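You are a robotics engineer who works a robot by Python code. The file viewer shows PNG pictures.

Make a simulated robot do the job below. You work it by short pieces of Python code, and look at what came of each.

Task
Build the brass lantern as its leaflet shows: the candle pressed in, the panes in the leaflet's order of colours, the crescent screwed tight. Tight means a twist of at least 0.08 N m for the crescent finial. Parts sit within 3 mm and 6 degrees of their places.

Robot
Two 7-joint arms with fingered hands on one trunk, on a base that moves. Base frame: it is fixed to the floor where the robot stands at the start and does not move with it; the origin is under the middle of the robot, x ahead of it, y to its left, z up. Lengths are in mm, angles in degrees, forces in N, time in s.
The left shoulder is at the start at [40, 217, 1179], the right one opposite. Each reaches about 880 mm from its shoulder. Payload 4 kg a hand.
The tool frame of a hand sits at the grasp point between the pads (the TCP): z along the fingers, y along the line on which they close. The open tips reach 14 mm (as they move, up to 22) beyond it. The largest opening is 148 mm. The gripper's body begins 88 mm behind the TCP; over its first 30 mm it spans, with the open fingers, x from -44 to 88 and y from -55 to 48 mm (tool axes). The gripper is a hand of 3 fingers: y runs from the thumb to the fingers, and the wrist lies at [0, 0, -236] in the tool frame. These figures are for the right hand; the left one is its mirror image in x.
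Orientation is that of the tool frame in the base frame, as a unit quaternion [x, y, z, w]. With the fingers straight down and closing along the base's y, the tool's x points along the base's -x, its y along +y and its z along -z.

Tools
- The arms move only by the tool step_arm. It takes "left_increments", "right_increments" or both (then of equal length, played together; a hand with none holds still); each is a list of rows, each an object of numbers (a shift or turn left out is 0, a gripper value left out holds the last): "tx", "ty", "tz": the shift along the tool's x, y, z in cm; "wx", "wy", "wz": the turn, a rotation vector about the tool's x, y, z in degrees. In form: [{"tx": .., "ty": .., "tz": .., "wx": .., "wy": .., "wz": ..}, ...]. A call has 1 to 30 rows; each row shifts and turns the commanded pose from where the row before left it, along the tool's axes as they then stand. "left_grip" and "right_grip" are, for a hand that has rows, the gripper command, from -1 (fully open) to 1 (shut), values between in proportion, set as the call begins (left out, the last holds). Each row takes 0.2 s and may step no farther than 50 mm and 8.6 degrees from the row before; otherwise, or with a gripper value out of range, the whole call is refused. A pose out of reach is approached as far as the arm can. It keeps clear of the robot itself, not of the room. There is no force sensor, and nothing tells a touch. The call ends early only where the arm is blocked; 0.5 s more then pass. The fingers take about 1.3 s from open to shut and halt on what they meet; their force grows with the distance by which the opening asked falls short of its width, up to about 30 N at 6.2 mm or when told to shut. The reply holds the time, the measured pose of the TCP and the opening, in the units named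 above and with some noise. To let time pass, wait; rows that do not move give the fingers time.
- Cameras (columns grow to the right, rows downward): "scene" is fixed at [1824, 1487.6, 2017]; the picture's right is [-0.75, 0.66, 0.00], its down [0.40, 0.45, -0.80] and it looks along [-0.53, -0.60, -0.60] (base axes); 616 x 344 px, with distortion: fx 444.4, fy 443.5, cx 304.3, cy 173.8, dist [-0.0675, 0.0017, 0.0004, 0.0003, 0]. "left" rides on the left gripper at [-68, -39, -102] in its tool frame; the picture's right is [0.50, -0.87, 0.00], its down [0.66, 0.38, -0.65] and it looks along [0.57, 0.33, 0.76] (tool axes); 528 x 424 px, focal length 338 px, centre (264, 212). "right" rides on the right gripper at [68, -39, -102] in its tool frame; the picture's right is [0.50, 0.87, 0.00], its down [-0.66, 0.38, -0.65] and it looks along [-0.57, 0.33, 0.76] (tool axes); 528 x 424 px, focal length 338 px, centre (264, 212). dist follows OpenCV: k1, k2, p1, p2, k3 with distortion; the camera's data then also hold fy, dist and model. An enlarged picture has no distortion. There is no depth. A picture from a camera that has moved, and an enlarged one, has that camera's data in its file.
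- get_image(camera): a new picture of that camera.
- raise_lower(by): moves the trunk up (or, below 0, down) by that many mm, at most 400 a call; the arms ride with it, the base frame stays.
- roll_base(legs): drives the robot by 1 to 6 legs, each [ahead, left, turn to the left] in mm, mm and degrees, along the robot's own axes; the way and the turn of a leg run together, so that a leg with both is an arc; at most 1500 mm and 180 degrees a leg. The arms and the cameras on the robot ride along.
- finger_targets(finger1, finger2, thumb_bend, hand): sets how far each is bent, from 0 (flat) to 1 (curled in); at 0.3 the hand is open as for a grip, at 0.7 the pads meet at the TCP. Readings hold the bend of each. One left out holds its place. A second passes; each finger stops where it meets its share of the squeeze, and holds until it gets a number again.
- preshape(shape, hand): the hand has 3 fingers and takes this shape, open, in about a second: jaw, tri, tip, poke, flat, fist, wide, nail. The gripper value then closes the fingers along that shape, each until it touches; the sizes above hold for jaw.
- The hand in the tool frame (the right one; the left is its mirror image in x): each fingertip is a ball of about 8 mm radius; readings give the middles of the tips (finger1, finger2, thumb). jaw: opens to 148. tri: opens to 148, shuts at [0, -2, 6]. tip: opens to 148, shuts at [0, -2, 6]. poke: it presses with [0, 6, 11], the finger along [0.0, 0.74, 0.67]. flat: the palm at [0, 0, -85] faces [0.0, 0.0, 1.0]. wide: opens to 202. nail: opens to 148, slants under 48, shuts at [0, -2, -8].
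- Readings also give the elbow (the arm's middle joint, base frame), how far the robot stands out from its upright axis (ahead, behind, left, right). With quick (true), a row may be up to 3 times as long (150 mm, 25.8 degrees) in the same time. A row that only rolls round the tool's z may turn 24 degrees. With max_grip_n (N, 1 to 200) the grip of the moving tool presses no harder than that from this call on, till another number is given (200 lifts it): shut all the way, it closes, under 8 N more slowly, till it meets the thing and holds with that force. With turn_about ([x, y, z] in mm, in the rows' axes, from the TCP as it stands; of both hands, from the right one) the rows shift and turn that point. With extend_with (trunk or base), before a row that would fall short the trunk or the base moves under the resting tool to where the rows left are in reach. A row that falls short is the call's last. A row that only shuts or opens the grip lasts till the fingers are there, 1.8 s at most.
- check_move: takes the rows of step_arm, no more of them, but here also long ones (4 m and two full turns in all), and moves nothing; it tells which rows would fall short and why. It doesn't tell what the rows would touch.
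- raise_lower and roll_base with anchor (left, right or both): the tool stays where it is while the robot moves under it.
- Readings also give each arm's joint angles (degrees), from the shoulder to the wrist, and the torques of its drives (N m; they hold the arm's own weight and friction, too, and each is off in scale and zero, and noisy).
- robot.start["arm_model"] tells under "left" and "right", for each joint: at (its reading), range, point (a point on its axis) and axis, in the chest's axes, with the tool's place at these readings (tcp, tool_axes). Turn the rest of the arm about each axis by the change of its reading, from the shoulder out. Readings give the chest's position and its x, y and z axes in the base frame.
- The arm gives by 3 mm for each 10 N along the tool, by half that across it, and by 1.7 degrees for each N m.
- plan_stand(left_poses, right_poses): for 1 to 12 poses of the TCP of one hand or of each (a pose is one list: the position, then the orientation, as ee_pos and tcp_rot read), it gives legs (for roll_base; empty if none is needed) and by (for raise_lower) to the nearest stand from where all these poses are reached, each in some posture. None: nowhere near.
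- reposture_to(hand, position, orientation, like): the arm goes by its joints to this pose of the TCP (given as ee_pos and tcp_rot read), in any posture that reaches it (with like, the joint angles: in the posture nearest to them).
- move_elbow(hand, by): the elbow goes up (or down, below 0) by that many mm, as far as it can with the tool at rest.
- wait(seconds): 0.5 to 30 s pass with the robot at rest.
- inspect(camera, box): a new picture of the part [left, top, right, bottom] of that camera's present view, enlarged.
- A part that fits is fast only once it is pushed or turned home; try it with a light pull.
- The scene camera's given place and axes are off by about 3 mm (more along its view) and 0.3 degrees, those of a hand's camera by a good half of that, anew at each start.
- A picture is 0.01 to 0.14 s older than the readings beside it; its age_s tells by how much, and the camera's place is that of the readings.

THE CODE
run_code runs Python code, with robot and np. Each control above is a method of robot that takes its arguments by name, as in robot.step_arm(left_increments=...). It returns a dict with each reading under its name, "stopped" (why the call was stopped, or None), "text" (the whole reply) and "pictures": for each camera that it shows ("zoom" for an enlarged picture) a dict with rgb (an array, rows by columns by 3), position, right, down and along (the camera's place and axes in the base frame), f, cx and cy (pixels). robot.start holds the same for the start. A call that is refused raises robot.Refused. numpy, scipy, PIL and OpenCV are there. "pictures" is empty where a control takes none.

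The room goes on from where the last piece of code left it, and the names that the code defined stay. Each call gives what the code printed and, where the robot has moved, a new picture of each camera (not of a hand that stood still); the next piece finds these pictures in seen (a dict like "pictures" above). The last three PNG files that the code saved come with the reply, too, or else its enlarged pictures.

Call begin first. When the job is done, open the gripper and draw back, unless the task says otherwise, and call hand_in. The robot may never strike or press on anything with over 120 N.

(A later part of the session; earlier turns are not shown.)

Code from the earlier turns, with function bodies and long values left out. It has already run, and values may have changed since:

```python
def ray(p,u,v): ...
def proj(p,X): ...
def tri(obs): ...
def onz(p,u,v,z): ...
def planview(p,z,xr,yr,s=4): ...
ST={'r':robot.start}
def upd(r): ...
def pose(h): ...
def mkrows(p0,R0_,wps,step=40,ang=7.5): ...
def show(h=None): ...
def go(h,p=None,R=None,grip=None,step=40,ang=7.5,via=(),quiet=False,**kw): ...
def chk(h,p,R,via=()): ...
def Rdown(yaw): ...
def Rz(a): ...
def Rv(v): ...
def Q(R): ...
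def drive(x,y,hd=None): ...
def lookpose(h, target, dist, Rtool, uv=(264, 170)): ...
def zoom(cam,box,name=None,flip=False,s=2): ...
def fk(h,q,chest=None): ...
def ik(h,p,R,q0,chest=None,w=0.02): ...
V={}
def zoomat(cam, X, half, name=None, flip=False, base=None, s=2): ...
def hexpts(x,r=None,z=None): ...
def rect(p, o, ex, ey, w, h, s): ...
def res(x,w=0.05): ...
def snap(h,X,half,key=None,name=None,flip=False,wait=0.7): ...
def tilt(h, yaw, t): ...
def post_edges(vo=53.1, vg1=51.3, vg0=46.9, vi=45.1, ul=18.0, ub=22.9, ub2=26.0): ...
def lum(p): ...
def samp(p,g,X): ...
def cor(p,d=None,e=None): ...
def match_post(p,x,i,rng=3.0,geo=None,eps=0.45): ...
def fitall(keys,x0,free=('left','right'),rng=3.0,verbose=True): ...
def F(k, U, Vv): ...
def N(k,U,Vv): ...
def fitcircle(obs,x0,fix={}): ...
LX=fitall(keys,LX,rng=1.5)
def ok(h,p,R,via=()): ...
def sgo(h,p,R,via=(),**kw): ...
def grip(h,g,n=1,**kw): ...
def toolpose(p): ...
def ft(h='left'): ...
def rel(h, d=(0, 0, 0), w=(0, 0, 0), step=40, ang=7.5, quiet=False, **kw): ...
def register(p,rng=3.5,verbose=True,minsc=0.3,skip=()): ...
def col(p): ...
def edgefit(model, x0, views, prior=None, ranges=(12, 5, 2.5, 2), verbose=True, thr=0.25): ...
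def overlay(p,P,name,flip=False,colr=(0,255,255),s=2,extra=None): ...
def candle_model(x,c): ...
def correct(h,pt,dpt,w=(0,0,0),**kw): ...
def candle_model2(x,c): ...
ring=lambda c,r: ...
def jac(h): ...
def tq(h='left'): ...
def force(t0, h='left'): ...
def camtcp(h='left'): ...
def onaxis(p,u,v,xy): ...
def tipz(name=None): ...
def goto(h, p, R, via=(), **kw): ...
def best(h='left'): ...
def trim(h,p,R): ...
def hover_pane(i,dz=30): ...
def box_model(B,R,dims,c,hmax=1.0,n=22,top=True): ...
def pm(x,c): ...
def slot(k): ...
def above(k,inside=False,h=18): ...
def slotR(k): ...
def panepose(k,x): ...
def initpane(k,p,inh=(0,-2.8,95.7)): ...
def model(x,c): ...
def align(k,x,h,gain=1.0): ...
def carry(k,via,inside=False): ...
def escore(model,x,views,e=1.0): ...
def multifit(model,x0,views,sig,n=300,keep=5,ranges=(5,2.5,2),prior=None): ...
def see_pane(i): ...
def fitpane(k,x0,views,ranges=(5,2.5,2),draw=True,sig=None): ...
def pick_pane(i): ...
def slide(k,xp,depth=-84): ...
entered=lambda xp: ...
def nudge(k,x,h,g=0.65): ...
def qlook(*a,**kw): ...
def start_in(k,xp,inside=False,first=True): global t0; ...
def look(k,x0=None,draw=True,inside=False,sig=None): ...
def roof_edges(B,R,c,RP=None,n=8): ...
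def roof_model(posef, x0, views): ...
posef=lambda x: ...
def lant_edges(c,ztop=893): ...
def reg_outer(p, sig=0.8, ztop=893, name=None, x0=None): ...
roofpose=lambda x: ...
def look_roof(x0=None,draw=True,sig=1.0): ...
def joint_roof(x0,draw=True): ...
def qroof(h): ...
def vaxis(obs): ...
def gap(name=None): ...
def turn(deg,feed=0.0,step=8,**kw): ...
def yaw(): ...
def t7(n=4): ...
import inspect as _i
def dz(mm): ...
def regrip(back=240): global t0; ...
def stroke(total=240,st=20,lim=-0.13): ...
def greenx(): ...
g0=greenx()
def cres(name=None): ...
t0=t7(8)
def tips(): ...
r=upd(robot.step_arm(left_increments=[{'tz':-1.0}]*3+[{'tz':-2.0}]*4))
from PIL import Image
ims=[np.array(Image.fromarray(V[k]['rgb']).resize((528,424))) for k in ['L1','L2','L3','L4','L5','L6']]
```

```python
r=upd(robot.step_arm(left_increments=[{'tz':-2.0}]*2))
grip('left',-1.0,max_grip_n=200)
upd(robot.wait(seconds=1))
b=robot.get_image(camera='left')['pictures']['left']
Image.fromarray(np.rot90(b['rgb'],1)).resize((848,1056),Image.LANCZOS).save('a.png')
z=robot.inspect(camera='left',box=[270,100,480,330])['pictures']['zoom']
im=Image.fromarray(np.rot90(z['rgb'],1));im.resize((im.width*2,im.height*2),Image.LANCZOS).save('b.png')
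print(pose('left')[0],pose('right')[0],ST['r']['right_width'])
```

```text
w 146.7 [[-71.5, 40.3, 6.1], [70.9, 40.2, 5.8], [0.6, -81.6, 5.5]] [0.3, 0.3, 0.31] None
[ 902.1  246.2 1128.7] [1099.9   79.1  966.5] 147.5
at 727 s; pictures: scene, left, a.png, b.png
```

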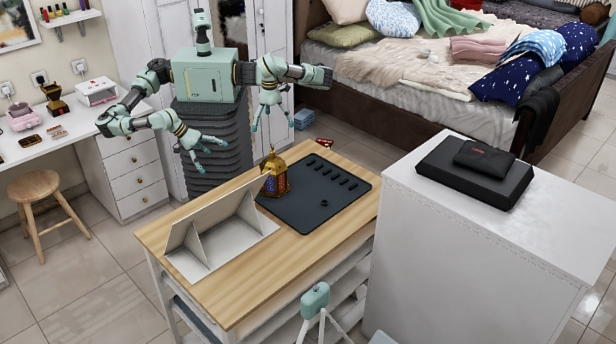

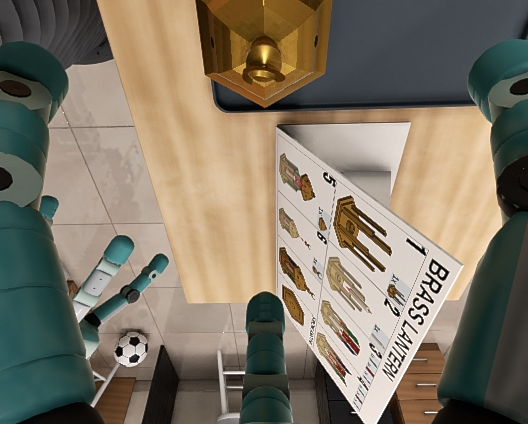

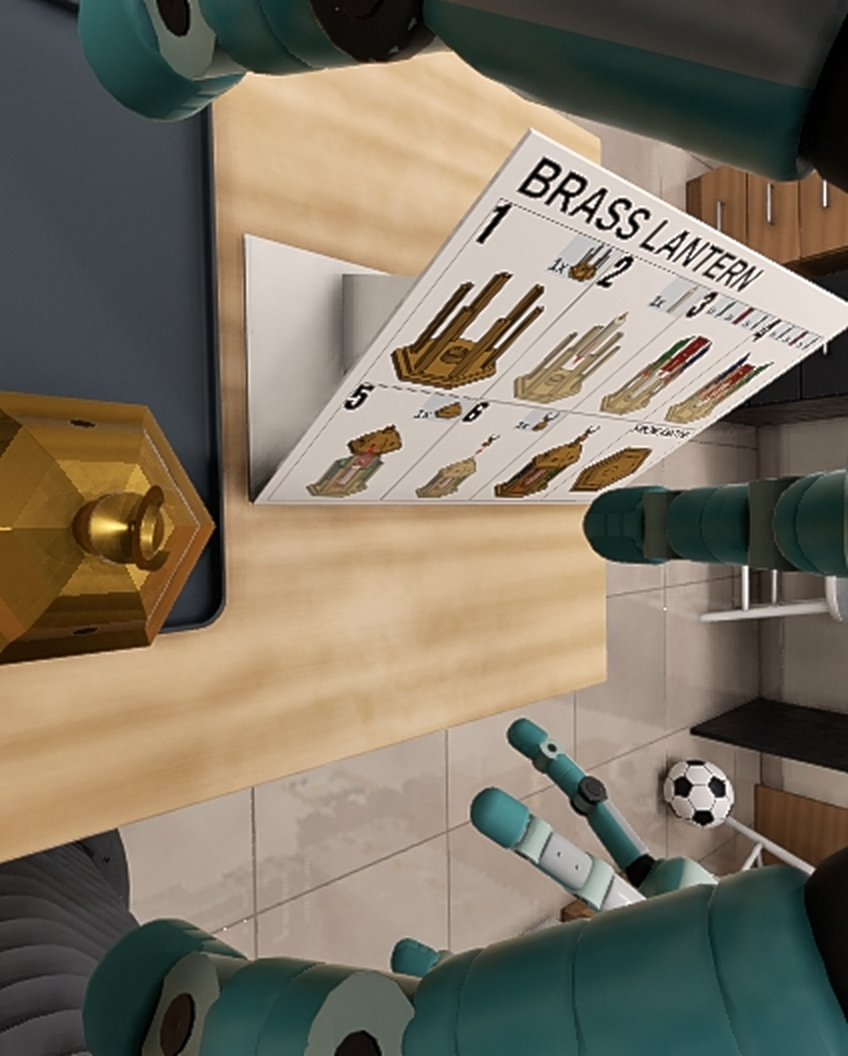

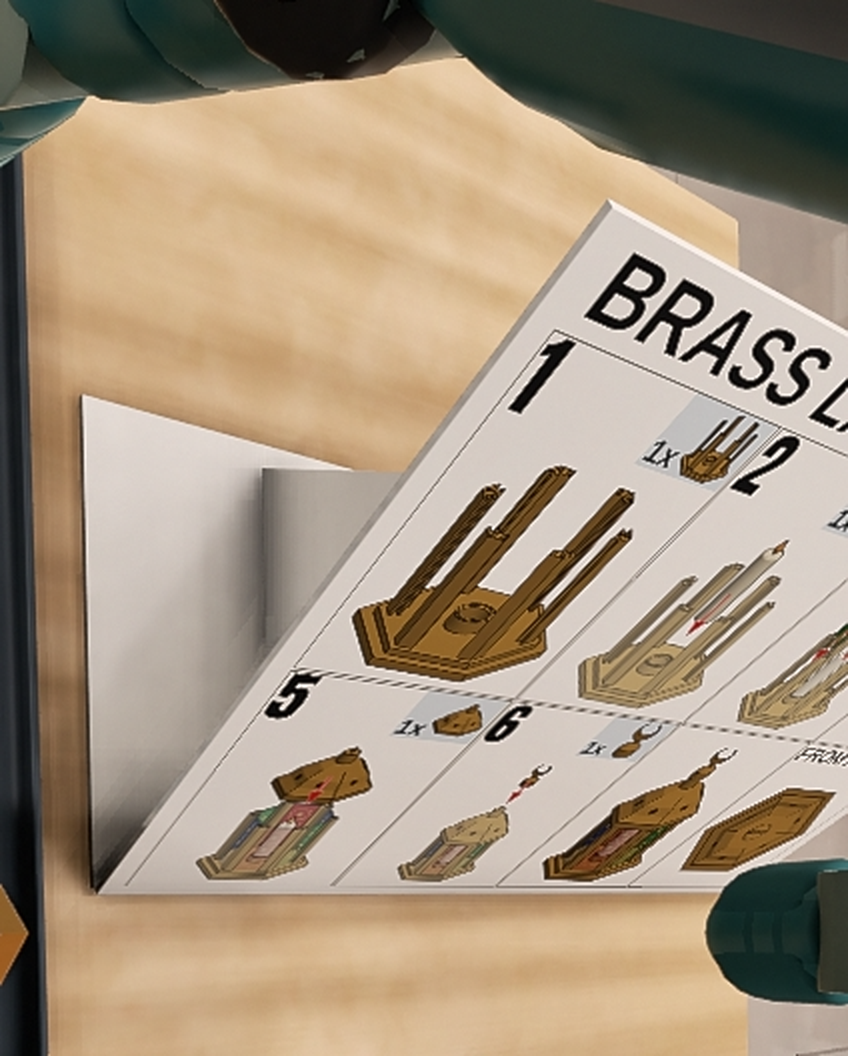

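```python
r=upd(robot.step_arm(left_increments=[{'tz':-2.0}]*3));print(r['stopped'],pose('left')[0])
upd(robot.wait(seconds=3))
print(cres(),greenx()-g0)
z=snap('right',[LX[0],LX[1],900],140,None,'a.png',True,wait=0)
```

```text
None [ 901.8  244.2 1189.8]
243.7 [ 0.98 -0.04 -2.  ]
at 732 s; pictures: scene, left, a.png
```

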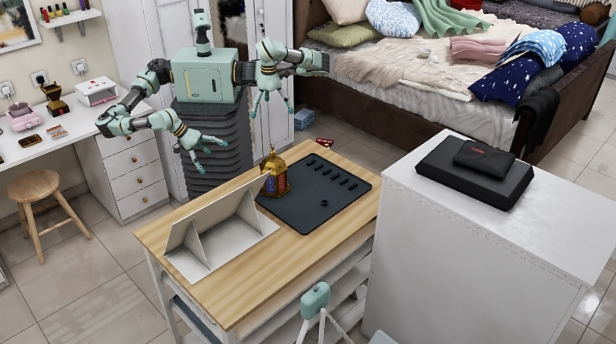

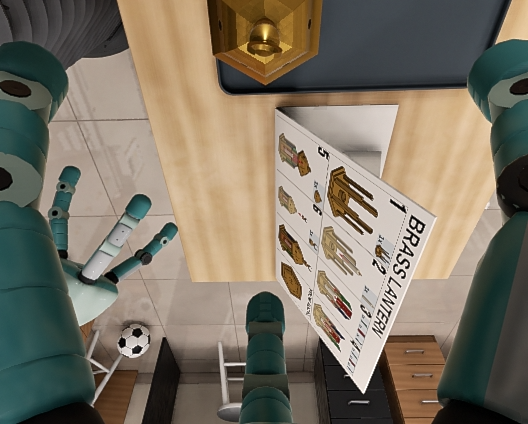

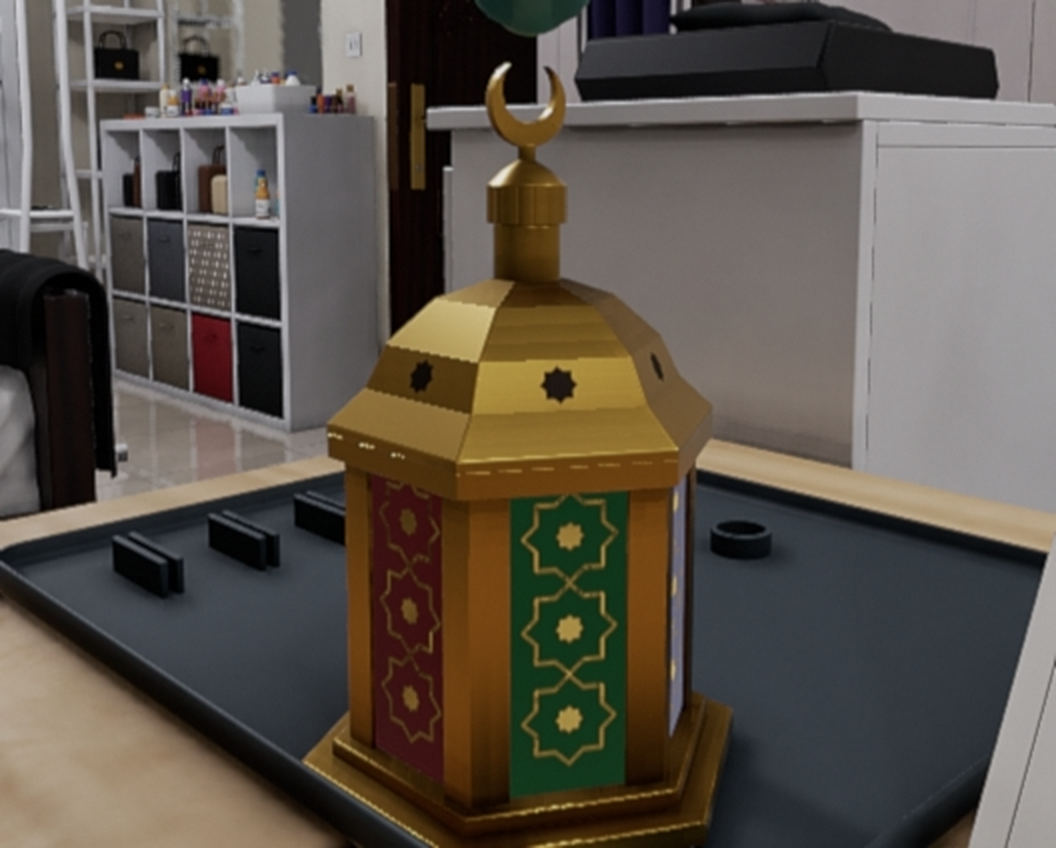

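Request:
hand_in()

```text
Handed in.
```

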